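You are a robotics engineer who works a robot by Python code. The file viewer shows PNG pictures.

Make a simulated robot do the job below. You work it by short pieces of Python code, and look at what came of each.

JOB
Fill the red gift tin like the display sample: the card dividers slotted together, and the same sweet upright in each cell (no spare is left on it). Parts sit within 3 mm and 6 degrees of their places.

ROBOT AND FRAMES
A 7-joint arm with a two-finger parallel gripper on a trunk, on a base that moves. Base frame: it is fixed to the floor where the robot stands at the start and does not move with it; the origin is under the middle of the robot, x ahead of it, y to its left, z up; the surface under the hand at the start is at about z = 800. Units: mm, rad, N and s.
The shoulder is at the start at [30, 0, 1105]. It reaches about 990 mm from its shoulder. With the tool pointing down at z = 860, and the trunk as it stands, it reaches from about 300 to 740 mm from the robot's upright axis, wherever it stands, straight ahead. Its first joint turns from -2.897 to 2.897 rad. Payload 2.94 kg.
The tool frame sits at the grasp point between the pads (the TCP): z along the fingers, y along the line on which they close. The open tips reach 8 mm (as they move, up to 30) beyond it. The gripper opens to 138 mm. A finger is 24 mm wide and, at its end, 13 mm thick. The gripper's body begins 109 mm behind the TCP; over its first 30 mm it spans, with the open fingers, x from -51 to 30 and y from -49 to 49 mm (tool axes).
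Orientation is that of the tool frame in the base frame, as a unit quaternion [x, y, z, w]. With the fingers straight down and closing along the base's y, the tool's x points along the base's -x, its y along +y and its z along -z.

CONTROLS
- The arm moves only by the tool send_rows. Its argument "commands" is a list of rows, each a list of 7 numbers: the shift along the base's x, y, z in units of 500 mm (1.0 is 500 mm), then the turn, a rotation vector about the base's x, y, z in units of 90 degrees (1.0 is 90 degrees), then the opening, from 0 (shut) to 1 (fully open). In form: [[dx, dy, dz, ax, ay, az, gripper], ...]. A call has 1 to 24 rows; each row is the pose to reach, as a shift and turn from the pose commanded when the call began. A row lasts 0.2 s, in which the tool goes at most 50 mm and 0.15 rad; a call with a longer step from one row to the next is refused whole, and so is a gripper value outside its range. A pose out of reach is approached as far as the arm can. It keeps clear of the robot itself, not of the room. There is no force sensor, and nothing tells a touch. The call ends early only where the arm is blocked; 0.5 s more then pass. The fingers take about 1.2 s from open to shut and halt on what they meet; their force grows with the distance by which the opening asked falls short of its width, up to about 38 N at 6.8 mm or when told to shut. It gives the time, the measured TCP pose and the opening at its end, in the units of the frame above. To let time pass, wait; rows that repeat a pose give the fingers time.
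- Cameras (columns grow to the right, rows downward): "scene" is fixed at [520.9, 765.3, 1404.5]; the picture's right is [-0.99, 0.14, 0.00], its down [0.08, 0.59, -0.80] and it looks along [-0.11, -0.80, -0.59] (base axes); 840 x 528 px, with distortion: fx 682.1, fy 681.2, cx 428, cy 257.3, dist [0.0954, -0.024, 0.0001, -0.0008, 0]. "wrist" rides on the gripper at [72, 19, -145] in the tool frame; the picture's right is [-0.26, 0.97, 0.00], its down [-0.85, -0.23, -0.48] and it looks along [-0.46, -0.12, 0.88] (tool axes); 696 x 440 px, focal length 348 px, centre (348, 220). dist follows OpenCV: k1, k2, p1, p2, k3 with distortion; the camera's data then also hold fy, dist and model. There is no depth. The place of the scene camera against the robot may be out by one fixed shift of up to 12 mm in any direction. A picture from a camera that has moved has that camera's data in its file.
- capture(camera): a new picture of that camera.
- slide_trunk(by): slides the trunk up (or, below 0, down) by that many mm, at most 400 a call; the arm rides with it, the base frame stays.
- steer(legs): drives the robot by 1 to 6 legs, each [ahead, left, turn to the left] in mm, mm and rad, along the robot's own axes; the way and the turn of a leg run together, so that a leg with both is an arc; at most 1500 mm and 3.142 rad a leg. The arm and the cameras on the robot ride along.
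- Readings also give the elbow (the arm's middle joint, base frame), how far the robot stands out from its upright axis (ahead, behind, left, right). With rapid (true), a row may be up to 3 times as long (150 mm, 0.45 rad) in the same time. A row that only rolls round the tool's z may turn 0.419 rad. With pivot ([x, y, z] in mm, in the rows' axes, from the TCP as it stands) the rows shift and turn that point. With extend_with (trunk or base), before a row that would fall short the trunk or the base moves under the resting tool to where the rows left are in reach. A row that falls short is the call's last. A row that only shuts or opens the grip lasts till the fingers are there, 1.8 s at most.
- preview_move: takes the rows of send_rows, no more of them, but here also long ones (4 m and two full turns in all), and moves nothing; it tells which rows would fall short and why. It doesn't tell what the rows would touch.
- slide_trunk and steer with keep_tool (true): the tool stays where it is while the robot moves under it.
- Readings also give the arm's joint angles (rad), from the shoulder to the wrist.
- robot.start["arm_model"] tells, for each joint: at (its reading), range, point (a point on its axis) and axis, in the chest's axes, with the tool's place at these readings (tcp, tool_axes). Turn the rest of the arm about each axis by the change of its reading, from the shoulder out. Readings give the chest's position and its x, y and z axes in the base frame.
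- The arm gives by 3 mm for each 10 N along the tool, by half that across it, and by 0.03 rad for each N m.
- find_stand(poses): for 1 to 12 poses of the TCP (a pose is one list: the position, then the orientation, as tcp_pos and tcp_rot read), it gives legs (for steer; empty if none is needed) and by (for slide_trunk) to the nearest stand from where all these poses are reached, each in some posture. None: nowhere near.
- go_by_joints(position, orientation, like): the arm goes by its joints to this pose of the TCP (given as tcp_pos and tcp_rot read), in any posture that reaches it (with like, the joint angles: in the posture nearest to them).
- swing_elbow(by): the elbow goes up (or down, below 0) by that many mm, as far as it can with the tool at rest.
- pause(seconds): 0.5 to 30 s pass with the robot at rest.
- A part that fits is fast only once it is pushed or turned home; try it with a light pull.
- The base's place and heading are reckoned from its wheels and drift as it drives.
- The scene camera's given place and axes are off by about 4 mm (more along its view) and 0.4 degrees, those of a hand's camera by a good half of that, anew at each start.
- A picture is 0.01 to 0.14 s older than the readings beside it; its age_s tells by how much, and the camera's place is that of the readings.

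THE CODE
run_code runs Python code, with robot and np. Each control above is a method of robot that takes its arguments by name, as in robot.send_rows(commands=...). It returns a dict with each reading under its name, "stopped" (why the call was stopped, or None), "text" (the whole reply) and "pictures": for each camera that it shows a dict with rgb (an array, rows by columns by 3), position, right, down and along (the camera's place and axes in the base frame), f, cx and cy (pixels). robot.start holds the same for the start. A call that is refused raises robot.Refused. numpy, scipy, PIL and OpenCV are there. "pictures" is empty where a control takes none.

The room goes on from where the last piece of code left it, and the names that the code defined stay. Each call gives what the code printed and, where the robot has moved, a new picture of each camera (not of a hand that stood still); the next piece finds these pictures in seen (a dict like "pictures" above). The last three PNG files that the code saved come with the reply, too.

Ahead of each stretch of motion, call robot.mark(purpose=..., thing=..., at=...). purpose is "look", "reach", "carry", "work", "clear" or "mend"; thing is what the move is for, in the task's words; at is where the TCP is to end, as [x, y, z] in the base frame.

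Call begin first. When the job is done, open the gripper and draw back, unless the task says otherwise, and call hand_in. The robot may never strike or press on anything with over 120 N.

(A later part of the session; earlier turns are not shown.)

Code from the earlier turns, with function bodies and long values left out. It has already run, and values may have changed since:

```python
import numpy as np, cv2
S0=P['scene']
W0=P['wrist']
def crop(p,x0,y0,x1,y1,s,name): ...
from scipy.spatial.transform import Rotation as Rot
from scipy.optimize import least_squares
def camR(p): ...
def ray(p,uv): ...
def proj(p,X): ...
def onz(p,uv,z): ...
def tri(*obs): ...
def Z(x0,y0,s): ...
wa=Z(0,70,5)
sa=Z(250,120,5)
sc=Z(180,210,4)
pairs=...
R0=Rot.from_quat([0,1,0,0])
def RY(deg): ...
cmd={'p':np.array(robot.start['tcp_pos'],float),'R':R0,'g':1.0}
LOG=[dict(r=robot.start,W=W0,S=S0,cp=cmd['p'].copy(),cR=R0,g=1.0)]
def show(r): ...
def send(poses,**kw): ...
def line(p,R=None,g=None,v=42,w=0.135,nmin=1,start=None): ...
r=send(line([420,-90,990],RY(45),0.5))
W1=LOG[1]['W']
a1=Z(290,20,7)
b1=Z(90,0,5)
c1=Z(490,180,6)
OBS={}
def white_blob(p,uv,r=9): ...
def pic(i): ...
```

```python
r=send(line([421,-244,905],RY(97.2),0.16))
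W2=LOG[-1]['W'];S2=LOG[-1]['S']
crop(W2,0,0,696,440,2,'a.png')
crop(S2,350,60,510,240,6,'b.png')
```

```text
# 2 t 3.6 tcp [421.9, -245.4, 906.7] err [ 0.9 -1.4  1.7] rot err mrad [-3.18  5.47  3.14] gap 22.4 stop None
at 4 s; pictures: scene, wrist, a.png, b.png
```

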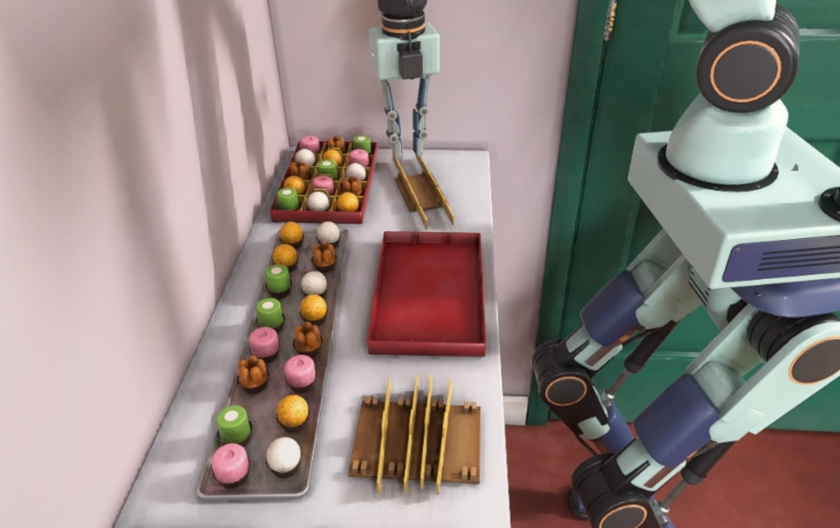

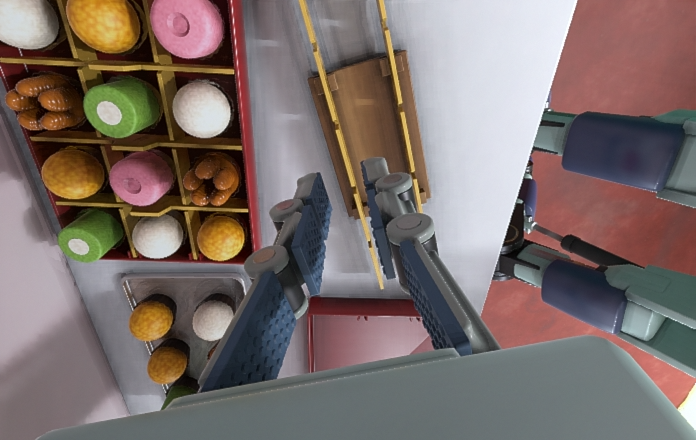

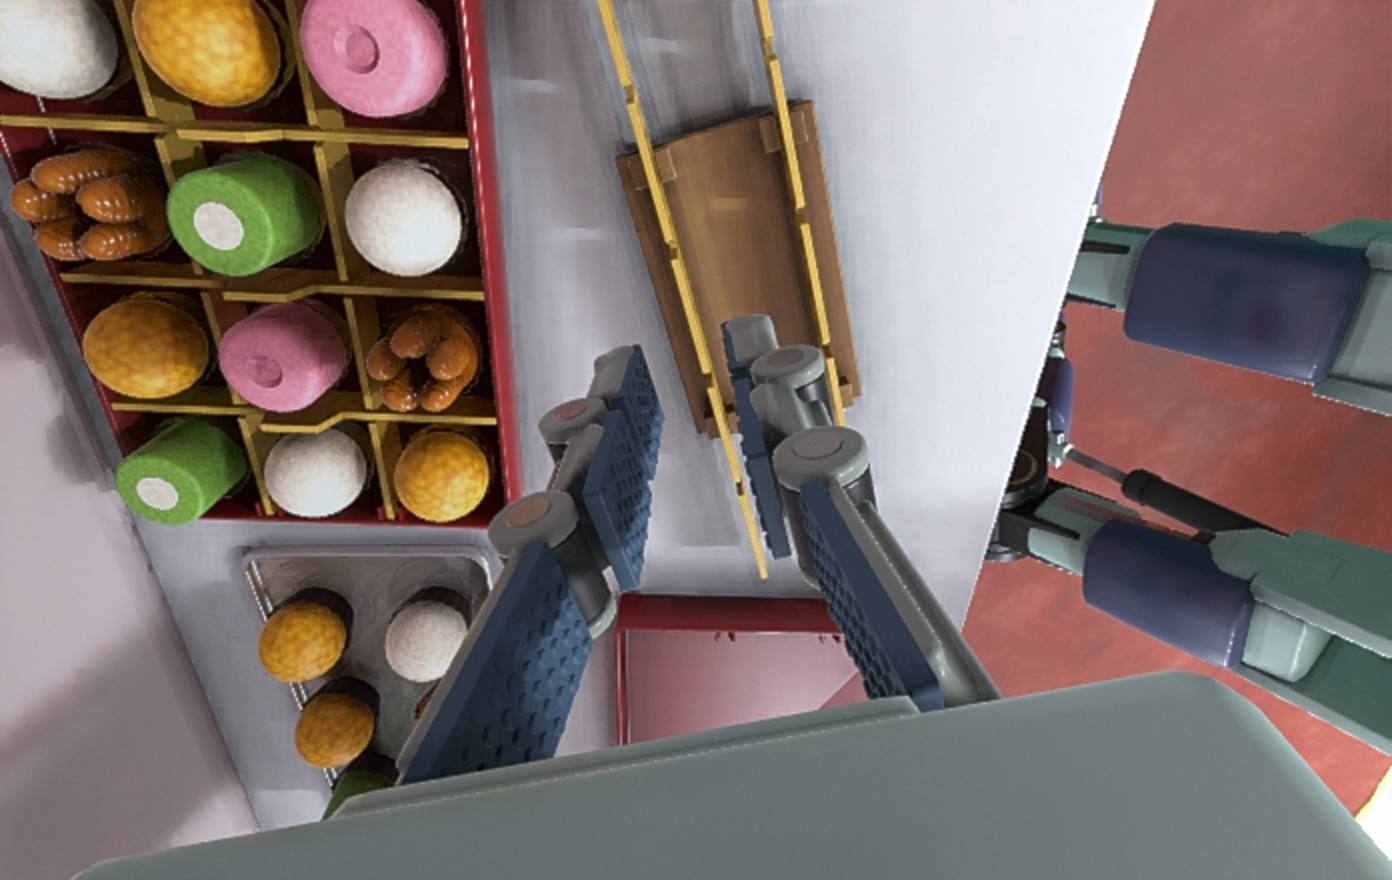

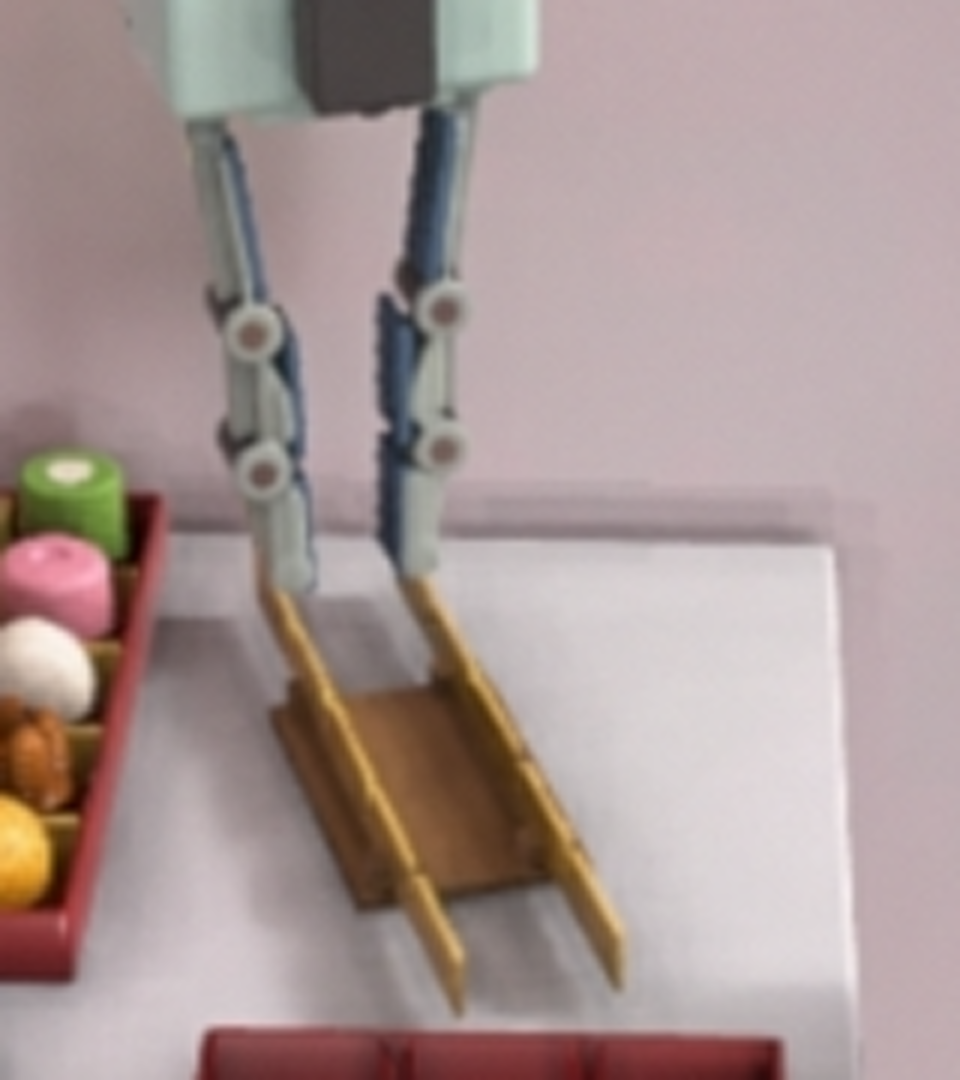

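```python
crop(W2,280,0,450,160,8,'a.png')
crop(W2,280,140,450,340,7,'b.png')
crop(W2,0,40,270,280,5,'c.png')
L=LOG[2];Rm=Rot.from_quat(L['r']['tcp_rot']);W=L['W']
print(Rm.inv().apply(W['position']-np.array(L['r']['tcp_pos'])), np.round(Rm.inv().apply(camR(W)),4).tolist())
print(L['r']['text'])
```

```text
[  71.89   19.99 -143.81] [[-0.2616, 0.9652, -0.0012], [-0.8477, -0.2304, -0.4778], [-0.4614, -0.124, 0.8785]]
time_s: 3.6
tcp_pos: [421.9, -245.4, 906.7]
tcp_rot: [0.751, -0.66, -0.001, 0.003]
finger_gap: 22.4
joint angles: [0.538, 0.482, -0.024, 1.899, 0.01, 0.766, -2.265]
elbow: [199.8, -100.9, 1407.8]
joints allow a turn about the tool's z of: [6.109, -1.571]
trunk travel left (down, up): [-325.0, 129.0]
robot x, y, heading: [-0.7, 0.5, -0.001]
stands out: [477.0, 283.0, 283.0, 343.0]
chest position: [-0.1, 1.5, 1104.5]
chest axes: [[1.0, 0.0, 0.0], [0.0, 1.0, -0.0005], [0.0, 0.0005, 1.0]]
at 4 s; pictures: a.png, b.png, c.png
```

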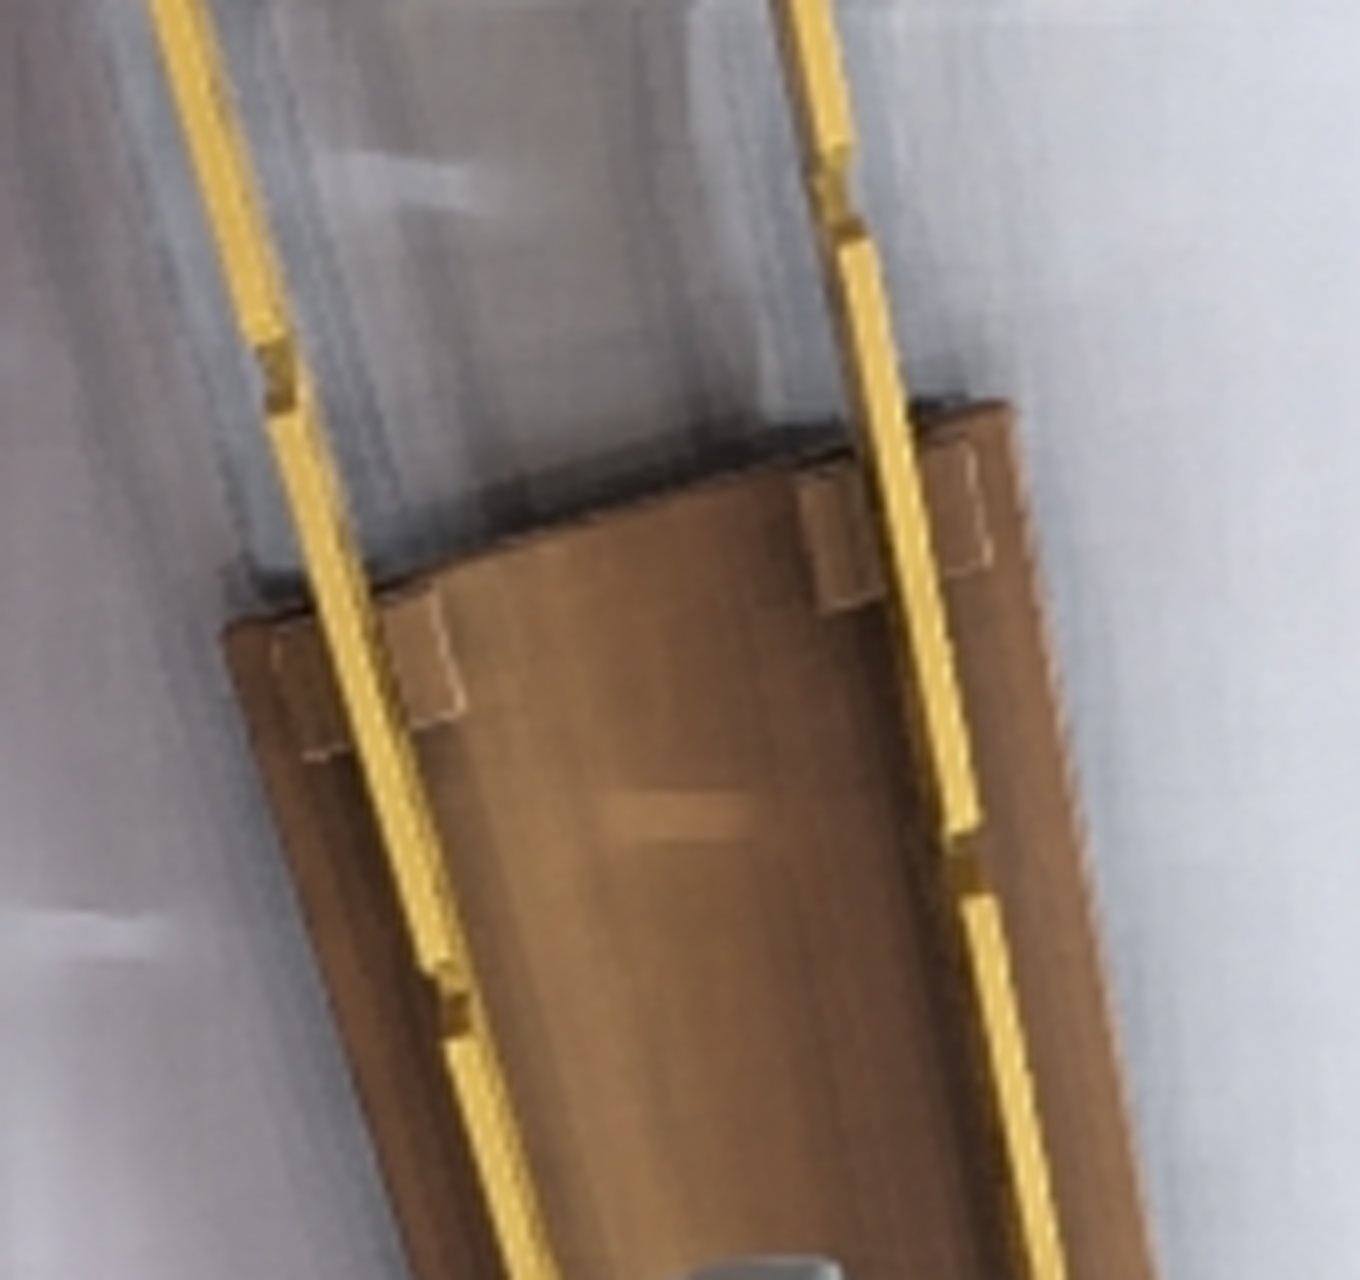

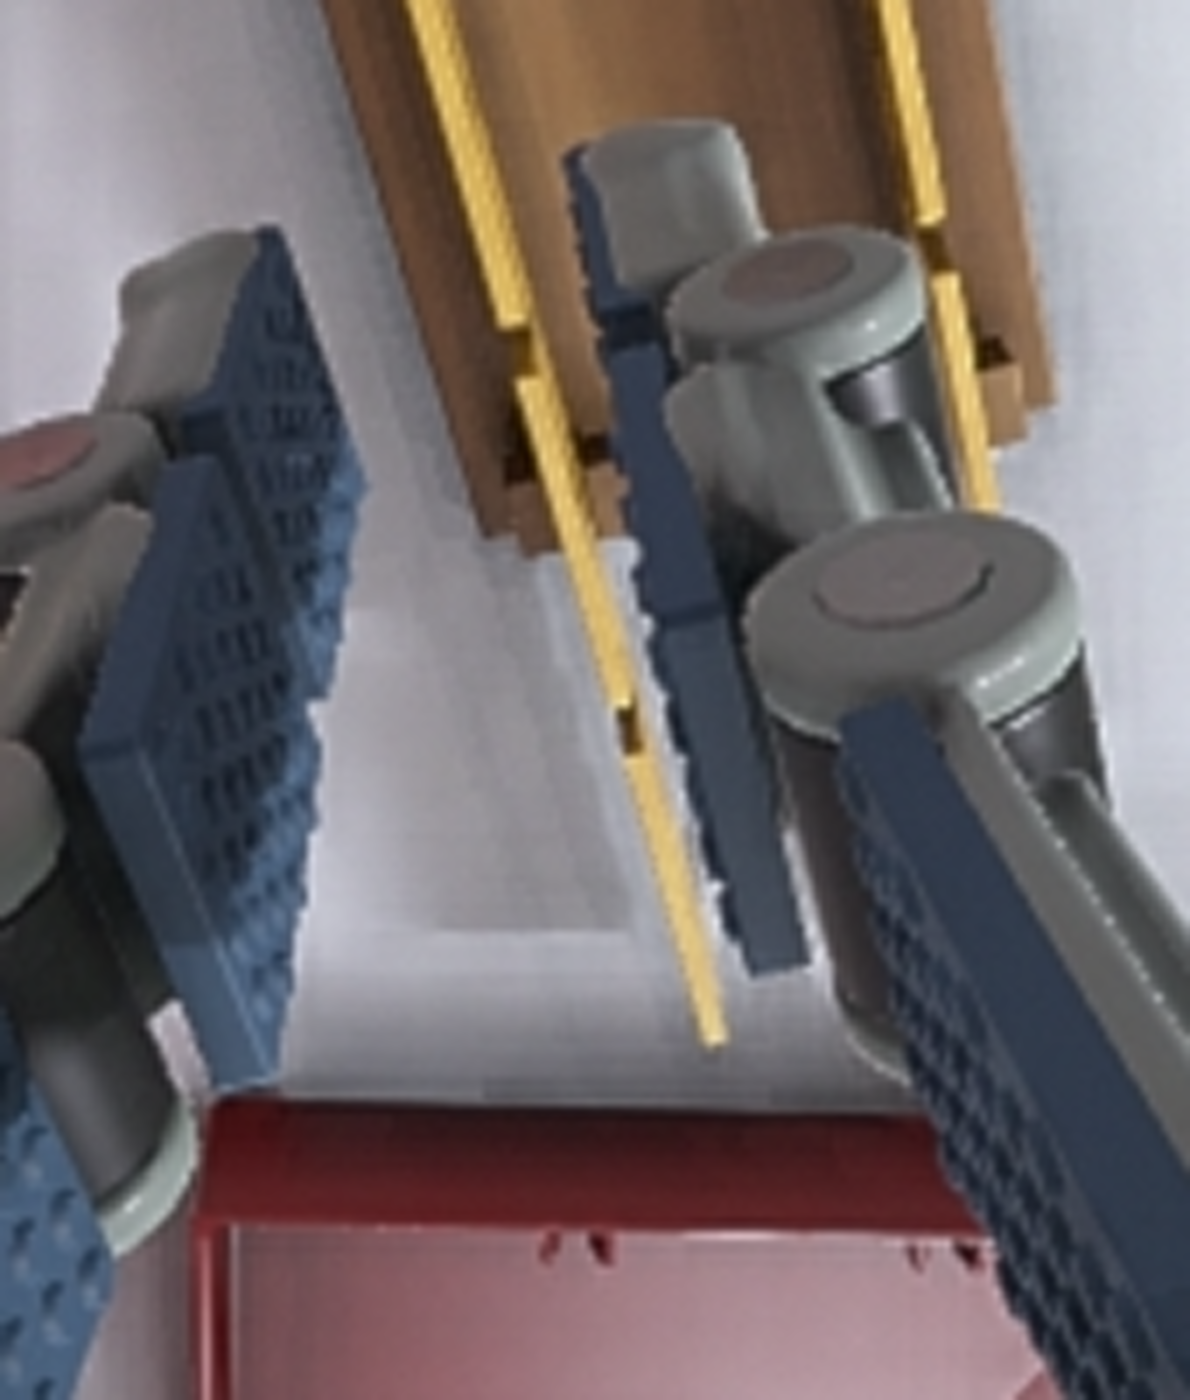

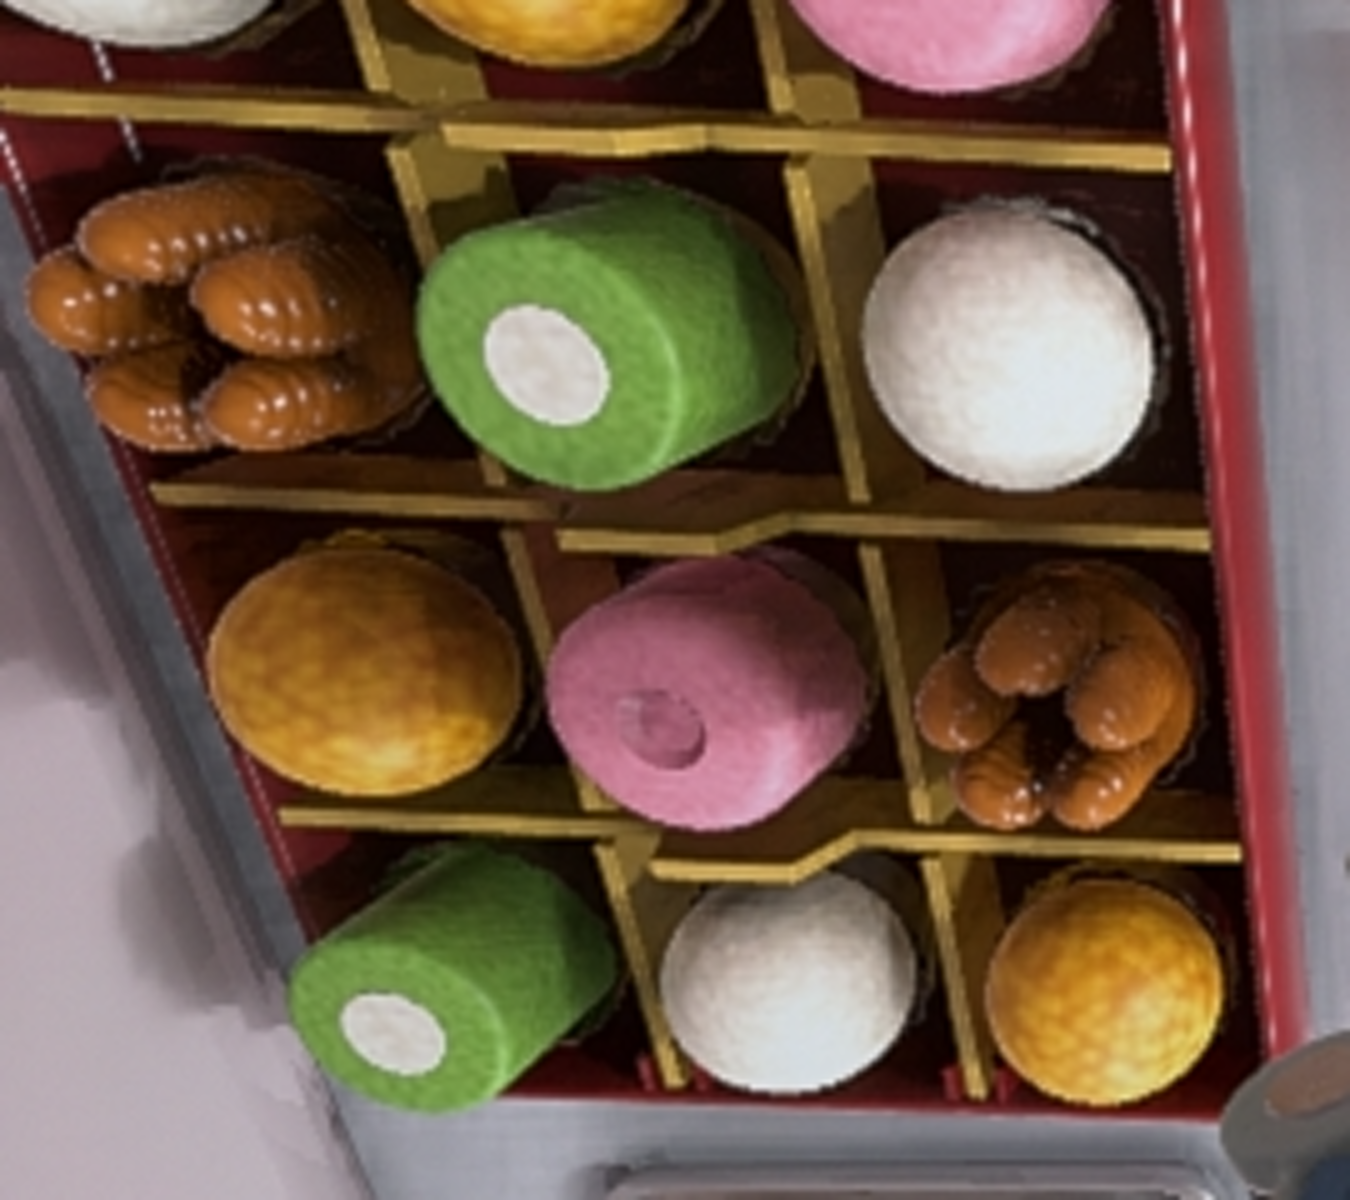

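```python
AM=robot.start['arm_model']
def fk(r):
    q=np.array(r['joint angles'])-np.array(AM['at']);T=np.eye(4)
    for a,p,t in zip(AM['axis'],AM['point'],q):
        a=np.array(a)/np.linalg.norm(a);Rj=Rot.from_rotvec(a*t).as_matrix();Tj=np.eye(4);Tj[:3,:3]=Rj;Tj[:3,3]=np.array(p)-Rj@p;T=T@Tj
    C=np.array(r['chest axes']).T
    return np.array(r['chest position'])+C@(T[:3,:3]@AM['tcp']+T[:3,3]),Rot.from_matrix(C@T[:3,:3]@np.array(AM['tool_axes']).T)
MP=np.array([72.3,19.4,-145.]);MR=Rot.from_matrix(np.array([[-0.2619,0.9651,0],[-0.8488,-0.2303,-0.4758],[-0.4592,-0.1245,0.8795]]).T)
def cam2tool(W):
    Rc=Rot.from_matrix(camR(W).T);Rt=Rc*MR.inv();return W['position']-Rt.apply(MP),Rt
def cmp(L):
    a=(np.array(L['r']['tcp_pos']),Rot.from_quat(L['r']['tcp_rot']));b=cam2tool(L['W']);c=fk(L['r'])
    for n,(p,R) in zip(('tcp','cam','fk '),(a,b,c)): print(n,p-L['cp'],(R*L['cR'].inv()).as_rotvec()*1e3)
for L in LOG: cmp(L);print()
for i in range(2):
    c=robot.capture(camera='wrist');print(c['pictures']['wrist']['position'],c.get('tcp_pos'))
```

```text
tcp [0. 0. 0.] [2. 0. 0.]
cam [-0.79  0.42  1.11] [1.64 0.74 1.14]
fk  [-0.26  1.5   0.12] [ 0.33 -0.48  2.2 ]

tcp [ 1.5  0.2 -0.6] [8.16 1.21 4.95]
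cam [ 0.67 -0.05 -0.79] [6.96 2.34 3.6 ]
fk  [ 0.05  0.07 -0.86] [6.63 1.22 4.54]

tcp [ 0.9 -1.4  1.7] [-3.18  5.47  3.14]
cam [ 0.12 -0.72  0.68] [-0.78  6.31  3.41]
fk  [0.05 0.14 0.76] [-1.23  6.86  2.12]

[ 412.1 -318.8 1050.8] None
[ 412.1 -318.8 1050.8] None
at 4 s; pictures: none, as the robot has not moved
```

```python
from scipy.ndimage import map_coordinates, gaussian_filter
def est(L):
    ps=[(np.array(L['r']['tcp_pos']),Rot.from_quat(L['r']['tcp_rot'])),cam2tool(L['W']),fk(L['r'])]
    return np.mean([p for p,_ in ps],0),Rot.concatenate([R for _,R in ps]).mean()
a2=Z(280,0,8);b2=Z(280,140,7);c2=Z(0,40,5)
OBS['L2+'][2]=b2(714,1047);OBS['tin+-'][2]=b2(193,1222)
OBS['greenS2'][2]=white_blob(W2,c2(547,365),17);OBS['greenS3'][2]=white_blob(W2,c2(393,1031),14)
OBS['lr--']={0:wa(247,355),2:a2(1010,400),'S':sa(885,268)};del OBS['lr--']['S']
OBS['lr-+']={0:wa(612,176),2:b2(1058,403)}
OBS['lr++']={0:wa(790,431),1:b1(799,363),2:b2(483,535),'S':sa(797,450)}
OBS['lr+-']={0:wa(440,588),2:a2(220,628),'S':sa(727,291)}
OBS['L2s2b']={1:b1(308,103),2:a2(462,1040)}
OBS['L2s3b']={1:b1(613,238),2:b2(527,378)}
OBS['L2s4b']={1:b1(903,363),2:b2(634,757)}
def samp(im,uv):
    return np.stack([map_coordinates(im[...,c],[uv[...,1]-.5,uv[...,0]-.5],order=1,mode='nearest') for c in range(im.shape[2])],-1)
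def fimg(p,s=0.6):
    return gaussian_filter(p['rgb'].astype(float),(s,s,0))
def edge_search(im,uv,n,half=3,wv=None):
    t=np.arange(-half,half+.01,.1);pts=uv[:,None,:]+t[None,:,None]*n[:,None,:]
    g=samp(im,pts+.5*n[:,None,:])-samp(im,pts-.5*n[:,None,:])
    m=np.linalg.norm(g,axis=-1) if wv is None else g@np.array(wv,float)
    j=m.argmax(1);mx=m.max(1)
    w=np.clip(m-0.6*mx[:,None],0,None)*(np.abs(t[None]-t[j][:,None])<1.3)
    tt=(w*t).sum(1)/np.maximum(w.sum(1),1e-9)
    return uv+tt[:,None]*n,mx*(np.abs(t[j])<half-.2)
def sphere_fit(p,uv,rpx,half=3):
    im=fimg(p);o,d=ray(p,uv)
    al=np.arccos(ray(p,(uv[0]+rpx,uv[1]))[1]@d)
    for it in range(4):
        e1=np.cross(d,[1,0,0.3]);e1/=np.linalg.norm(e1);e2=np.cross(d,e1);th=np.linspace(0,2*np.pi,72,endpoint=False)
        cir=lambda a:proj(p,o+100*(np.cos(a)*d+np.sin(a)*(np.cos(th)[:,None]*e1+np.sin(th)[:,None]*e2)))
        q=cir(al);n=cir(al*1.01)-q;n/=np.linalg.norm(n,axis=1)[:,None]
        e,m=edge_search(im,q,n,half if it<2 else 1.5);D=np.array([ray(p,x)[1] for x in e[m>8]])
        def f(x):
            dd=d+x[0]*e1+x[1]*e2;dd/=np.linalg.norm(dd);return (np.arccos(np.clip(D@dd,-1,1))-x[2])*p['f']
        s=least_squares(f,[0,0,al],loss='cauchy',f_scale=.25);d=d+s.x[0]*e1+s.x[1]*e2;d/=np.linalg.norm(d);al=s.x[2]
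    return tuple(proj(p,o+100*d)[0]),al,np.median(np.abs(s.fun))
SPH={'wS1':{0:((115,238),15),1:((97,101),23),2:((202,109),28),'S':((356,172.5),10)},
'oS1':{1:((198,170),20),2:((221,238),23),'S':((348,202),10.5)},
'wS2':{1:((174,204),19),2:((158,236),23),'S':((318.5,201.5),10.5)},
'oS2':{1:((107,209),19),2:((73,174),28),'S':((294.5,185),10)},
'oT1':{0:((264,272),13),2:((151,321),21),'S':((291.5,233),11.5)},
'oT2':{0:((303,267),13),2:((167,365),19),'S':((285,256),12)},
'wT2':{0:((344,232),14),1:((351,292),15),'S':((314,283),12.5)},
'oT3':{0:((382,224),14),1:((388,308),14),'S':((313.5,308),13)},
'wT1':{0:((253,239),14),'S':((328.3,233),11.5)}}
ALP={}
for k,d in SPH.items():
    OBS[k]={}
    for i,(uv,rp) in d.items():
        c,al,m=sphere_fit(pic(i),uv,rp);OBS[k][i]=c;ALP[k,i]=al;print(k,i,np.array(c),round(al,4),round(m,2))
```

```text
wS1 0 [115.05 238.02] 0.0308 0.09
wS1 1 [ 98.19 102.18] 0.0449 0.1
wS1 2 [202.4  110.74] 0.068 0.08
wS1 S [355.74 173.25] 0.0141 0.17
oS1 1 [198.02 170.57] 0.0475 0.09
oS1 2 [221.21 238.26] 0.0604 0.12
oS1 S [348.1  202.26] 0.0145 0.21
wS2 1 [174.39 205.14] 0.0444 0.09
wS2 2 [158.43 235.88] 0.0567 0.13
wS2 S [318.24 201.85] 0.0145 0.13
oS2 1 [107.95 210.04] 0.0406 0.12
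oS2 2 [ 74.29 174.56] 0.0555 0.17
oS2 S [294.26 186.18] 0.0144 0.12
oT1 0 [263.71 272.78] 0.033 0.1
oT1 2 [151.43 320.89] 0.0459 0.13
oT1 S [291.14 232.95] 0.0157 0.2
oT2 0 [303.77 268.36] 0.0343 0.17
oT2 2 [167.58 364.7 ] 0.0418 0.09
oT2 S [285.04 255.68] 0.0165 0.17
wT2 0 [344.58 232.94] 0.0373 0.15
wT2 1 [352.11 291.62] 0.0421 0.13
wT2 S [314.21 283.6 ] 0.0178 0.17
oT3 0 [382.59 224.55] 0.0369 0.15
oT3 1 [388.4  308.94] 0.0402 0.12
oT3 S [313.47 307.74] 0.0185 0.12
wT1 0 [253.51 239.57] 0.0354 0.1
wT1 S [328.35 232.74] 0.0159 0.19
at 4 s; pictures: none, as the robot has not moved
```

```python
CAL={'m':np.zeros(6),'s':np.zeros(6),'d':{}}
def mkW(i,m=None,d=None):
    L=LOG[i]
    if 'est' not in L: L['est']=est(L)
    p,R=L['est'];m=CAL['m'] if m is None else m;d=CAL['d'].get(i,np.zeros(6)) if d is None else d
    p=p+d[:3];R=Rot.from_rotvec(d[3:]*1e-3)*R
    Rc=(R*Rot.from_rotvec(m[3:]*1e-3)*MR).as_matrix()
    return dict(rgb=L['W']['rgb'],position=p+R.apply(MP+m[:3]),right=Rc[:,0],down=Rc[:,1],along=Rc[:,2],f=347.8,cx=348.,cy=220.,tp=p,tR=R)
def mkS(i=0,s=None):
    s=CAL['s'] if s is None else s
    Rc=Rot.from_rotvec(s[3:]*1e-3).apply(camR(S0));q=dict(S0);q.update(rgb=LOG[i]['S']['rgb'],position=S0['position']+s[:3],right=Rc[0],down=Rc[1],along=Rc[2]);return q
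PTS={}
def bundle(verbose=True):
    ks=[k for k in OBS if len(OBS[k])>1];vs=sorted({i for k in ks for i in OBS[k] if i!='S'})
    X0=np.array([tri(*[((mkS() if i=='S' else mkW(i)),uv) for i,uv in OBS[k].items()])[0] for k in ks])
    idx={i:[j for j,k in enumerate(ks) if i in OBS[k]] for i in vs+['S']}
    uv={i:np.array([OBS[ks[j]][i] for j in idx[i]]) for i in idx}
    sg={i:np.array([0.2 if ks[j][0] in 'gwo' else 0.45 for j in idx[i]]) for i in idx}
    n=12+6*len(vs)
    def f(x):
        X=x[n:].reshape(-1,3);out=[x[:3]/1.5,x[3:6]/4,x[6:9]/8,x[9:12]/7]
        for a,i in enumerate(vs):
            d=x[12+6*a:18+6*a];out+=[d[:3]/.3,d[3:]/.7,((proj(mkW(i,x[:6],d),X[idx[i]])-uv[i])/sg[i][:,None]).ravel()]
        out.append(((proj(mkS(0,x[6:12]),X[idx['S']])-uv['S'])/sg['S'][:,None]).ravel())
        return np.concatenate(out)
    s=least_squares(f,np.r_[CAL['m'],CAL['s'],np.zeros(6*len(vs)),X0.ravel()],loss='soft_l1',f_scale=1.5)
    CAL['m']=s.x[:6];CAL['s']=s.x[6:12]
    sd=np.sqrt(np.diag(np.linalg.inv(s.jac.T@s.jac)))
    for a,i in enumerate(vs): CAL['d'][i]=s.x[12+6*a:18+6*a]
    print('mount',CAL['m'],'sd',sd[:6]);print('scene',CAL['s'],'sd',sd[6:12]);print({i:CAL['d'][i] for i in vs})
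    for j,k in enumerate(ks):
        PTS[k]=s.x[n+3*j:n+3*j+3]
        if verbose: print(k,PTS[k],sd[n+3*j:n+3*j+3],{i:np.round(proj(mkS() if i=='S' else mkW(i),PTS[k])[0]-u,1).tolist() for i,u in OBS[k].items()})
bundle()
for (k,i),al in ALP.items(): print(k,i,round(np.sin(al)*np.linalg.norm(PTS[k]-(mkS() if i=='S' else mkW(i))['position']),2),end='; ')
```

```text
mount [ 0.35  1.04  0.07  2.06  1.27 -3.9 ] sd [0.87 0.95 1.48 1.52 1.54 3.14]
scene [ 0.75  0.34  3.16 -1.55 -5.28  1.89] sd [3.05 2.73 2.41 2.02 2.5  3.12]
{0: array([ 0.33,  0.04,  0.02, -0.  , -0.28, -0.11]), 1: array([-0.8 , -0.21,  0.1 , -0.35,  0.32,  0.24]), 2: array([ 0.13,  0.16, -0.12,  0.17, -0.05, -0.03])}
tin-- [329.88 -80.35 814.84] [0.79 0.9  1.93] {0: [-0.2, -0.2], 'S': [-0.2, 0.1], 1: [0.0, 0.1]}
tin-+ [370.48 160.99 816.23] [1.11 1.08 1.91] {0: [-0.3, 0.3], 'S': [0.4, 0.2], 1: [0.2, 0.1]}
tin++ [515.78 136.38 816.84] [0.97 0.9  1.97] {0: [-0.0, 0.1], 'S': [0.1, 0.0]}
tin+- [ 475.52 -104.31  816.78] [0.55 0.59 1.86] {0: [0.2, 0.1], 'S': [-0.0, -0.8], 1: [0.3, 0.3], 2: [0.1, -0.5]}
L1- [ 394.37 -368.55  816.61] [1.12 2.99 2.99] {0: [0.0, -0.3], 'S': [-0.4, -0.2]}
L1+ [ 363.28 -129.88  817.36] [0.73 0.84 2.03] {0: [-0.4, 0.4], 'S': [-0.0, 0.4], 1: [0.3, -0.0]}
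L2- [ 437.92 -363.03  816.5 ] [1.1  2.69 2.83] {0: [0.0, -0.2], 'S': [-0.3, -0.2]}
L2+ [ 407.   -124.05  817.44] [0.67 0.72 1.83] {0: [-0.4, 1.1], 'S': [0.3, 0.2], 1: [0.4, 0.4], 2: [0.3, -0.4]}
rack-- [393.48 243.89 797.89] [1.3  1.23 1.97] {0: [0.5, 0.2], 'S': [-0.0, -0.2], 1: [-0.0, -0.7]}
rack-+ [413.69 341.68 798.27] [1.55 1.39 1.99] {0: [-0.0, 0.4], 'S': [0.2, 0.0], 1: [0.2, -0.2]}
c1- [423.18 214.32 816.35] [1.2  1.1  1.91] {0: [-0.2, 0.4], 'S': [0.4, 0.1], 1: [0.2, 0.0]}
c1+ [459.02 352.39 815.73] [1.54 1.37 1.96] {0: [-0.1, 0.0], 'S': [0.0, 0.0], 1: [0.0, 0.1]}
c2- [445.56 204.52 816.2 ] [1.14 1.05 1.91] {0: [-0.1, 0.0], 'S': [0.1, 0.1], 1: [0.0, 0.1]}
c2+ [474.53 344.35 814.55] [1.52 1.34 1.96] {0: [0.1, 0.0], 'S': [-0.1, -0.1], 1: [0.0, -0.3]}
c3- [462.18 204.69 816.52] [1.13 1.03 1.9 ] {0: [0.2, 0.1], 'S': [0.1, -0.1], 1: [-0.1, -0.1]}
c3+ [491.21 345.62 814.7 ] [1.53 1.34 1.99] {0: [0.0, -0.3], 'S': [-0.2, -0.0]}
c4- [494.85 202.81 816.67] [1.12 1.01 1.9 ] {0: [-0.1, 0.2], 'S': [0.0, 0.1], 1: [0.2, -0.1]}
c4+ [517.83 343.51 815.07] [1.52 1.32 1.99] {0: [0.0, -0.3], 'S': [-0.2, -0.1]}
samp-- [ 464.37 -401.54  817.45] [1.36 3.53 3.29] {0: [0.1, -0.5], 'S': [-0.6, -0.5]}
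samp-+ [ 507.21 -149.12  823.86] [0.7  1.13 2.16] {0: [-0.0, 0.0], 'S': [0.0, 0.0]}
samp++ [ 650.4  -186.91  817.53] [0.92 1.28 2.17] {0: [0.0, -0.0], 'S': [-0.0, -0.0]}
greenS [ 492.97 -383.05  836.57] [1.   1.62 2.14] {0: [0.0, -0.1], 'S': [-0.1, -0.1]}
pinkS [ 586.69 -402.2   832.61] [1.35 2.54 2.6 ] {0: [-0.0, 0.2], 'S': [0.2, 0.3]}
greenS2 [ 557.99 -295.98  836.64] [0.71 0.68 1.81] {0: [-0.0, 0.1], 'S': [-0.0, -0.3], 1: [0.2, 0.1], 2: [0.0, -0.1]}
greenS3 [ 622.91 -209.08  836.44] [0.57 0.54 1.78] {0: [0.1, 0.2], 'S': [0.0, -0.3], 1: [0.1, 0.1], 2: [0.1, -0.1]}
gT1 [631.28  -1.26 835.54] [0.61 0.57 1.79] {0: [0.1, -0.1], 1: [-0.0, -0.1], 'S': [-0.1, -0.2]}
gT2 [638.69  71.36 835.29] [0.76 0.69 1.8 ] {0: [0.1, -0.1], 1: [-0.0, 0.0], 'S': [-0.1, -0.1]}
gT3 [666.87 249.95 835.16] [1.25 1.1  1.9 ] {0: [0.0, -0.1], 'S': [-0.1, -0.0]}
lr-- [ 374.41 -304.25  799.19] [0.99 0.93 2.11] {0: [-0.3, -0.6], 2: [-0.3, 0.1]}
lr-+ [ 360.29 -195.6   798.5 ] [0.84 0.88 1.92] {0: [-0.2, -0.3], 2: [-0.3, 0.1]}
lr++ [ 426.76 -187.05  797.7 ] [0.67 0.7  1.88] {0: [0.2, 0.1], 1: [-1.0, 0.4], 2: [0.6, 0.0], 'S': [0.5, 0.3]}
lr+- [ 441.05 -295.76  798.85] [0.82 0.81 1.99] {0: [0.3, 0.0], 2: [0.2, -0.1], 'S': [-0.3, -0.4]}
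L2s2b [ 424.92 -263.64  819.51] [0.78 0.75 1.9 ] {1: [0.1, -0.2], 2: [-0.2, 0.1]}
L2s3b [ 419.06 -215.99  819.28] [0.71 0.71 1.89] {1: [0.1, -0.2], 2: [-0.1, 0.1]}
L2s4b [ 412.73 -167.75  818.88] [0.67 0.71 1.9 ] {1: [0.0, -0.1], 2: [-0.0, 0.0]}
wS1 [ 510.12 -287.37  818.38] [0.69 0.67 1.84] {0: [0.0, -0.1], 1: [0.0, -0.1], 2: [-0.1, 0.0], 'S': [-0.1, -0.1]}
oS1 [ 527.23 -192.11  818.49] [0.51 0.5  1.81] {1: [-0.2, -0.2], 2: [0.0, 0.2], 'S': [-0.1, 0.3]}
wS2 [ 575.03 -200.63  818.16] [0.53 0.5  1.82] {1: [-0.2, -0.1], 2: [0.0, 0.1], 'S': [0.0, 0.3]}
oS2 [ 614.41 -257.    818.07] [0.67 0.62 1.84] {1: [-0.1, 0.1], 2: [0.0, 0.0], 'S': [0.1, 0.2]}
oT1 [ 615.88 -116.41  817.93] [0.48 0.47 1.8 ] {0: [-0.0, 0.1], 2: [-0.1, 0.0], 'S': [0.4, 0.2]}
oT2 [623.35 -59.   817.64] [0.52 0.5  1.8 ] {0: [0.0, 0.1], 2: [-0.1, -0.0], 'S': [0.3, 0.1]}
wT2 [582.04  11.82 817.19] [0.6  0.54 1.8 ] {0: [-0.0, -0.2], 1: [-0.0, 0.1], 'S': [-0.1, -0.0]}
oT3 [582.93  63.32 817.14] [0.71 0.63 1.81] {0: [-0.0, 0.1], 1: [0.1, -0.1], 'S': [-0.0, 0.0]}
wT1 [ 560.35 -109.09  818.28] [0.49 0.57 1.85] {0: [-0.0, 0.1], 'S': [0.1, 0.0]}
wS1 0 17.29; wS1 1 17.35; wS1 2 17.32; wS1 S 16.99; oS1 1 17.35; oS1 2 17.44; oS1 S 16.31; wS2 1 17.39; wS2 2 17.45; wS2 S 16.48; oS2 1 17.39; oS2 2 17.48; oS2 S 17.08; oT1 0 16.97; oT1 2 17.01; oT1 S 16.76; oT2 0 17.11; oT2 2 17.06; oT2 S 16.81; wT2 0 17.29; wT2 1 17.43; wT2 S 17.03; oT3 0 16.96; oT3 1 17.47; oT3 S 17.0; wT1 0 17.18; wT1 S 16.82;
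at 4 s; pictures: none, as the robot has not moved
```

```python
def toolcam(m=None,rgb=None):
    m=CAL['m'] if m is None else m;Rc=(Rot.from_rotvec(m[3:]*1e-3)*MR).as_matrix()
    return dict(rgb=rgb,position=MP+m[:3],right=Rc[:,0],down=Rc[:,1],along=Rc[:,2],f=347.8,cx=348.,cy=220.)
def onplane(p,uv,n,c):
    o,d=ray(p,uv);n=np.array(n,float);return o+d*(c-o@n)/(d@n)
T=toolcam()
for nm,uv,x in [('0 Ln',(207.6,215),12),('0 Lf',(227.6,252),-12),('0 Rn',(484.4,145.6),12),('0 Rf',(487.6,191),-12),('2 Ln',b2(276,228),12),('2 Lf',b2(368,487),-12),('2 Rn',b2(562,158),12)]:
    print(nm,onplane(T,uv,[1,0,0],x), onplane(T,uv,[0,1,0],(69.1 if nm[0]=='0' else 11.2)*(1 if 'R' in nm else -1)))
w2=mkW(2)
for uv in [a2(170,0),a2(262,338),a2(283,413),a2(437,963),a2(462,1040),b2(510,325),b2(527,378),b2(622,706),b2(634,757),b2(714,1047)]:
    X=onz(w2,uv,819);print(X,w2['tR'].inv().apply(X-w2['tp']))
print(w2['tp'])
crop(W1,230,130,470,280,6,'a.png')
```

```text
0 Ln [ 12.   -70.19  12.07] [ 12.73 -69.1   10.17]
0 Lf [-12.   -70.33  13.09] [-10.85 -69.1   10.95]
0 Rn [12.   69.01 12.73] [11.89 69.1  13.03]
0 Rf [-12.    69.03  13.66] [-12.12  69.1   13.88]
2 Ln [ 12.   -12.23  33.28] [ 13.91 -11.2   27.66]
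2 Lf [-12.   -11.82  34.55] [-10.38 -11.2   31.11]
2 Rn [12.   10.59 32.66] [15.75 11.2  21.68]
[ 434.59 -338.71  819.  ] [95.05 -1.47 86.99]
[ 431.97 -316.91  819.  ] [73.09 -1.66 86.97]
[ 431.31 -311.76  819.  ] [67.9  -1.67 86.97]
[ 425.95 -270.04  819.  ] [25.84 -1.7  86.93]
[ 424.84 -263.54  819.  ] [19.25 -1.43 86.93]
[ 419.97 -222.04  819.  ] [-22.54  -1.92  86.9 ]
[ 418.96 -215.9   819.  ] [-28.75  -1.71  86.89]
[ 413.33 -174.75  819.  ] [-70.28  -1.4   86.86]
[ 412.69 -167.84  819.  ] [-77.22  -1.65  86.86]
[ 407.32 -125.    819.  ] [-120.4    -1.81   86.82]
[ 421.49 -244.5   905.92]
at 4 s; pictures: a.png
```

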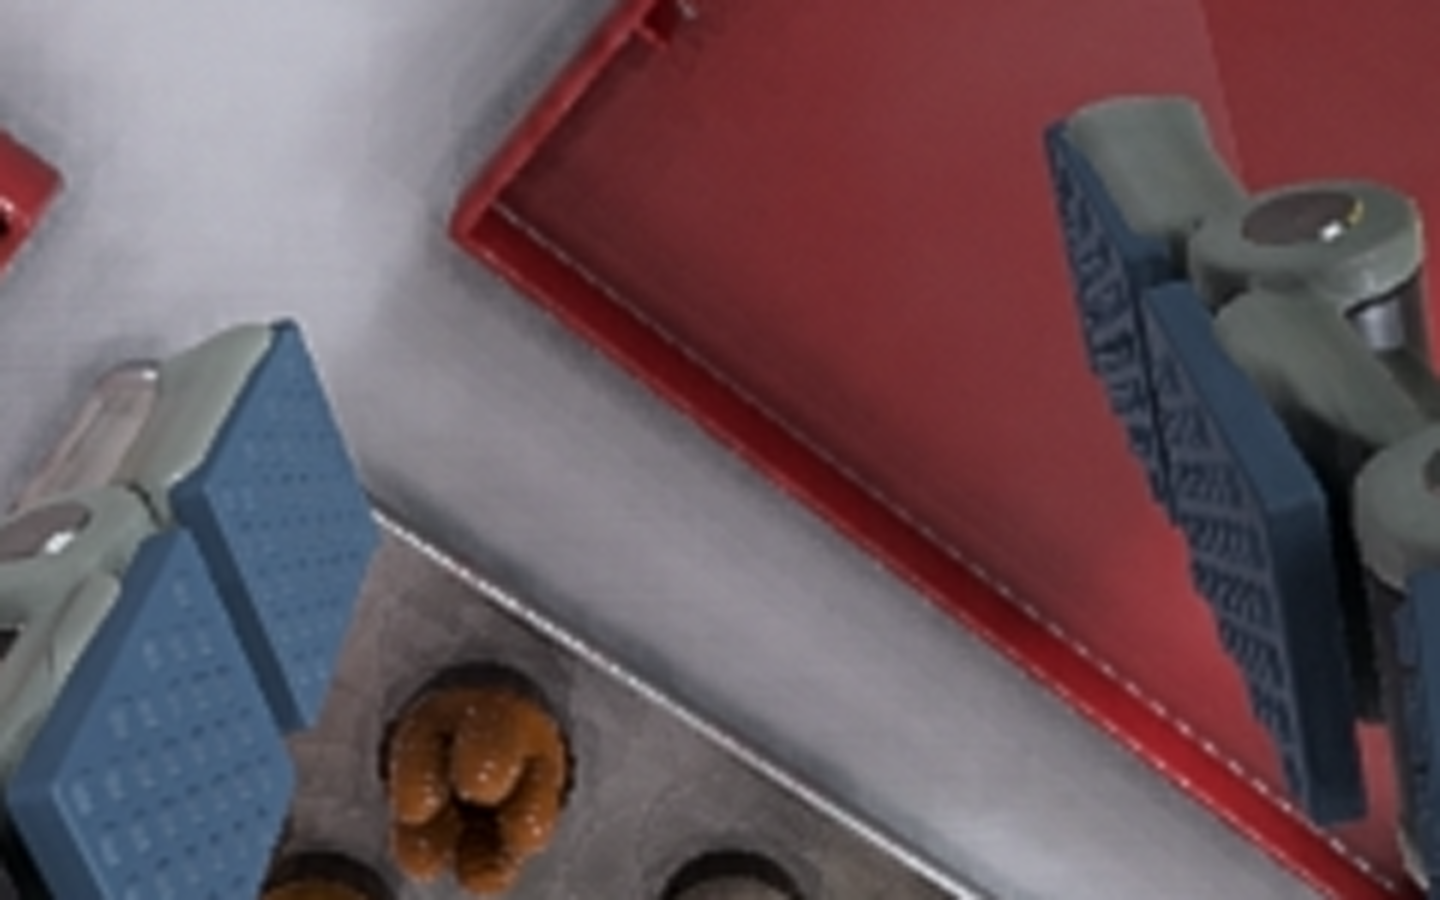

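```python
d1=Z(230,130,6)
TIPS=[(0,138.2,1,-1,(207.6,215)),(0,138.2,-1,-1,(227.6,252)),(0,138.2,1,1,(484.4,145.6)),(0,138.2,-1,1,(487.6,191)),
(1,68.8,1,-1,d1(290,320)),(1,68.8,-1,-1,d1(383,533)),(1,68.8,1,1,d1(1044,128)),
(2,22.3,1,-1,b2(276,228)),(2,22.3,-1,-1,b2(368,487)),(2,22.3,1,1,b2(562,158))]
CAL['t']=np.array([8,24,29.5,12,0.2])
LEVEL=[['wS1','oS1','wS2','oS2'],['oT1','oT2','wT2','oT3','wT1'],['greenS','greenS2','greenS3'],['gT1','gT2','gT3'],['tin--','tin-+','tin++','tin+-']]
def bundle(verbose=True):
    ks=[k for k in OBS if len(OBS[k])>1];vs=sorted({i for k in ks for i in OBS[k] if i!='S'})
    X0=np.array([tri(*[((mkS() if i=='S' else mkW(i)),uv) for i,uv in OBS[k].items()])[0] for k in ks])
    idx={i:[j for j,k in enumerate(ks) if i in OBS[k]] for i in vs+['S']}
    uv={i:np.array([OBS[ks[j]][i] for j in idx[i]]) for i in idx}
    sg={i:np.array([0.2 if ks[j][0] in 'gwo' else 0.45 for j in idx[i]]) for i in idx}
    n0=12+6*len(vs);n=n0+5
    lv=[[ks.index(k) for k in g] for g in LEVEL]
    def f(x):
        X=x[n:].reshape(-1,3);t=x[n0:n];out=[x[:3]/2,x[3:6]/4,x[6:9]/8,x[9:12]/7,[(t[0]-8)/.7,(t[2]-29.6)/.7,(t[3]-12)/.5,(t[4]-.2)/.4]]
        out.append(((proj(toolcam(x[:6]),[[sx*t[3],sy*(g/2+t[4]),t[i]] for i,g,sx,sy,_ in TIPS])-np.array([q[-1] for q in TIPS]))/.4).ravel())
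        for g in lv: out.append((X[g,2]-X[g,2].mean())/.25)
        for a,i in enumerate(vs):
            d=x[12+6*a:18+6*a];out+=[d[:3]/.3,d[3:]/.7,((proj(mkW(i,x[:6],d),X[idx[i]])-uv[i])/sg[i][:,None]).ravel()]
        out.append(((proj(mkS(0,x[6:12]),X[idx['S']])-uv['S'])/sg['S'][:,None]).ravel())
        return np.concatenate(out)
    s=least_squares(f,np.r_[CAL['m'],CAL['s'],np.zeros(6*len(vs)),CAL['t'],X0.ravel()],loss='soft_l1',f_scale=1.5)
    CAL['m']=s.x[:6];CAL['s']=s.x[6:12];CAL['t']=s.x[n0:n]
    sd=np.sqrt(np.diag(np.linalg.inv(s.jac.T@s.jac)))
    for a,i in enumerate(vs): CAL['d'][i]=s.x[12+6*a:18+6*a]
    print('mount',CAL['m'],'sd',sd[:6]);print('scene',CAL['s'],'sd',sd[6:12]);print('tips',CAL['t'],sd[n0:n],'res',f(s.x)[16:36]);print({i:CAL['d'][i] for i in vs})
    for j,k in enumerate(ks):
        PTS[k]=s.x[n+3*j:n+3*j+3]
        if verbose: print(k,PTS[k],sd[n+3*j:n+3*j+3],{i:np.round(proj(mkS() if i=='S' else mkW(i),PTS[k])[0]-u,1).tolist() for i,u in OBS[k].items()})
bundle()
w2=mkW(2);zt=np.mean([PTS[k][2] for k in('L2s2b','L2s3b','L2s4b')])
for uv in [a2(170,0),a2(262,338),a2(283,413),a2(437,963),a2(462,1040),b2(510,325),b2(527,378),b2(622,706),b2(634,757),b2(714,1047)]:
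    X=onz(w2,uv,zt);print(X,w2['tR'].inv().apply(X-w2['tp']))
```

```text
mount [-0.22  1.73 -3.26  1.77  1.42 -1.65] sd [0.32 0.26 0.77 1.08 1.24 1.19]
scene [ 2.86  0.09  7.05 -0.66 -4.4   0.  ] sd [1.78 1.47 1.75 1.27 2.23 1.34]
tips [ 8.53 29.11 29.43 11.67  0.16] [0.59 0.7  0.57 0.09 0.16] res [ 1.07  0.15 -0.86  0.24 -0.42  0.2   1.2  -0.39  2.4  -0.43 -1.02  1.31 -1.23 -0.1   1.02 -0.03 -1.49  0.59  0.31 -1.06]
{0: array([ 0.17,  0.03, -0.  ,  0.09, -0.09, -0.05]), 1: array([-0.87, -0.24,  0.16, -0.29,  0.28,  0.02]), 2: array([ 0.27,  0.2 , -0.17,  0.18, -0.08, -0.01])}
tin-- [329.9  -79.3  819.51] [0.45 0.46 0.93] {0: [-0.6, -0.1], 'S': [-0.1, -0.4], 1: [0.3, 0.4]}
tin-+ [370.95 161.74 819.68] [0.56 0.61 0.92] {0: [-0.3, 0.3], 'S': [0.4, 0.3], 1: [0.1, 0.1]}
tin++ [516.26 136.7  819.7 ] [0.62 0.66 0.93] {0: [-0.2, 0.1], 'S': [0.1, 0.3]}
tin+- [ 475.47 -103.75  819.68] [0.42 0.43 0.91] {0: [0.3, 0.0], 'S': [-0.0, -0.6], 1: [0.2, 0.2], 2: [0.1, -0.5]}
L1- [ 393.75 -368.13  819.5 ] [0.67 2.77 2.4 ] {0: [0.0, -0.2], 'S': [-0.3, -0.2]}
L1+ [ 363.08 -129.02  820.73] [0.42 0.46 1.28] {0: [-0.5, 0.3], 'S': [0.0, 0.4], 1: [0.2, 0.0]}
L2- [ 437.33 -362.73  819.34] [0.73 2.51 2.21] {0: [0.0, -0.2], 'S': [-0.3, -0.2]}
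L2+ [ 406.81 -123.38  820.57] [0.42 0.42 0.96] {0: [-0.4, 1.0], 'S': [0.4, 0.2], 1: [0.3, 0.4], 2: [0.3, -0.3]}
rack-- [394.1  244.51 801.5 ] [0.65 0.75 1.05] {0: [0.5, 0.2], 'S': [-0.1, -0.2], 1: [-0.0, -0.7]}
rack-+ [414.52 342.21 801.9 ] [0.73 0.84 1.  ] {0: [-0.0, 0.4], 'S': [0.1, 0.0], 1: [0.3, -0.2]}
c1- [423.74 214.89 819.92] [0.62 0.66 1.  ] {0: [-0.2, 0.4], 'S': [0.4, 0.1], 1: [0.2, 0.1]}
c1+ [459.87 352.82 819.32] [0.72 0.85 0.98] {0: [-0.1, 0.0], 'S': [-0.0, 0.0], 1: [0.1, 0.1]}
c2- [446.09 205.06 819.75] [0.59 0.65 1.  ] {0: [-0.1, 0.0], 'S': [0.1, 0.1], 1: [0.0, 0.1]}
c2+ [475.35 344.75 818.13] [0.72 0.84 0.99] {0: [0.1, 0.0], 'S': [-0.2, -0.1], 1: [0.1, -0.3]}
c3- [462.71 205.2  820.06] [0.6  0.65 1.  ] {0: [0.2, 0.1], 'S': [0.1, -0.1], 1: [-0.1, -0.1]}
c3+ [492.02 345.99 818.28] [0.76 0.85 1.03] {0: [0.0, -0.3], 'S': [-0.3, -0.0]}
c4- [495.37 203.25 820.18] [0.62 0.65 1.  ] {0: [-0.1, 0.2], 'S': [0.0, 0.1], 1: [0.2, -0.1]}
c4+ [518.63 343.84 818.63] [0.77 0.85 1.03] {0: [0.0, -0.3], 'S': [-0.2, -0.1]}
samp-- [ 463.72 -401.4   820.2 ] [1.01 3.35 2.75] {0: [0.1, -0.5], 'S': [-0.6, -0.5]}
samp-+ [ 507.06 -148.7   826.99] [0.64 1.08 1.5 ] {0: [-0.0, 0.0], 'S': [0.0, 0.0]}
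samp++ [ 650.21 -186.83  820.5 ] [0.88 1.22 1.49] {0: [0.0, -0.1], 'S': [-0.0, -0.0]}
greenS [ 492.36 -382.79  839.48] [0.53 0.73 0.92] {0: [0.0, -0.1], 'S': [-0.1, -0.1]}
pinkS [ 586.14 -402.34  835.3 ] [1.05 2.34 1.94] {0: [-0.0, 0.2], 'S': [0.2, 0.2]}
greenS2 [ 557.61 -295.81  839.54] [0.46 0.41 0.89] {0: [-0.0, 0.1], 'S': [-0.0, -0.3], 1: [0.2, 0.1], 2: [0.0, -0.1]}
greenS3 [ 622.7  -208.95  839.47] [0.48 0.39 0.89] {0: [0.1, 0.2], 'S': [0.0, -0.4], 1: [0.0, 0.1], 2: [0.1, -0.1]}
gT1 [631.45  -1.03 838.7 ] [0.51 0.43 0.91] {0: [0.2, -0.1], 1: [-0.1, -0.1], 'S': [-0.1, -0.1]}
gT2 [638.94  71.56 838.61] [0.55 0.47 0.91] {0: [0.1, -0.1], 1: [-0.0, -0.0], 'S': [-0.1, -0.1]}
gT3 [667.47 250.04 838.59] [0.72 0.7  0.92] {0: [0.0, -0.1], 'S': [-0.1, -0.1]}
lr-- [ 373.75 -303.68  802.09] [0.54 0.47 1.3 ] {0: [-0.3, -0.7], 2: [-0.4, 0.1]}
lr-+ [ 359.91 -194.9   801.55] [0.5  0.5  1.06] {0: [-0.2, -0.4], 2: [-0.3, 0.1]}
lr++ [ 426.47 -186.49  800.75] [0.44 0.45 1.  ] {0: [0.2, 0.1], 1: [-1.1, 0.3], 2: [0.5, 0.1], 'S': [0.6, 0.4]}
lr+- [ 440.51 -295.33  801.8 ] [0.45 0.46 1.11] {0: [0.2, -0.0], 2: [0.1, -0.1], 'S': [-0.3, -0.3]}
L2s2b [ 424.42 -263.11  822.42] [0.42 0.41 1.05] {1: [0.1, -0.2], 2: [-0.2, 0.1]}
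L2s3b [ 418.67 -215.38  822.2 ] [0.42 0.4  1.06] {1: [0.1, -0.2], 2: [-0.2, 0.1]}
L2s4b [ 412.44 -167.05  821.8 ] [0.41 0.42 1.08] {1: [0.0, -0.1], 2: [-0.1, 0.0]}
wS1 [ 509.7  -287.08  821.27] [0.41 0.38 0.88] {0: [0.1, -0.2], 1: [0.0, -0.1], 2: [-0.1, 0.0], 'S': [-0.1, -0.0]}
oS1 [ 527.07 -191.71  821.3 ] [0.39 0.35 0.89] {1: [-0.2, -0.2], 2: [0.0, 0.1], 'S': [-0.1, 0.5]}
wS2 [ 574.8  -200.39  821.18] [0.43 0.37 0.89] {1: [-0.2, -0.1], 2: [0.0, 0.2], 'S': [0.0, 0.3]}
oS2 [ 614.07 -256.9   821.11] [0.5  0.41 0.9 ] {1: [-0.2, 0.1], 2: [0.0, 0.1], 'S': [0.1, 0.1]}
oT1 [ 615.89 -116.22  820.86] [0.46 0.39 0.9 ] {0: [0.0, 0.1], 2: [-0.1, -0.0], 'S': [0.3, 0.3]}
oT2 [623.4  -58.85 820.71] [0.47 0.41 0.9 ] {0: [-0.0, 0.1], 2: [-0.1, 0.0], 'S': [0.2, 0.1]}
wT2 [582.13  12.17 820.62] [0.46 0.4  0.89] {0: [0.0, -0.1], 1: [-0.0, 0.1], 'S': [-0.0, -0.1]}
oT3 [583.13  63.66 820.6 ] [0.49 0.44 0.89] {0: [-0.0, 0.1], 1: [0.1, -0.0], 'S': [0.0, -0.1]}
wT1 [ 560.44 -109.1   820.85] [0.43 0.45 0.92] {0: [-0.1, 0.0], 'S': [-0.0, 0.2]}
[ 433.91 -338.3   822.14] [94.58 -0.68 83.81]
[ 431.34 -316.49  822.14] [72.61 -0.92 83.79]
[ 430.69 -311.33  822.14] [67.42 -0.94 83.78]
[ 425.42 -269.58  822.14] [25.33 -1.06 83.75]
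[ 424.32 -263.07  822.14] [18.74 -0.81 83.75]
[ 419.54 -221.53  822.14] [-23.07  -1.39  83.71]
[ 418.54 -215.39  822.14] [-29.29  -1.19  83.71]
[ 413.   -174.22  822.14] [-70.83  -0.97  83.68]
[ 412.37 -167.3   822.14] [-77.78  -1.24  83.67]
[ 407.09 -124.43  822.14] [-120.97   -1.5    83.64]
at 4 s; pictures: none, as the robot has not moved
```

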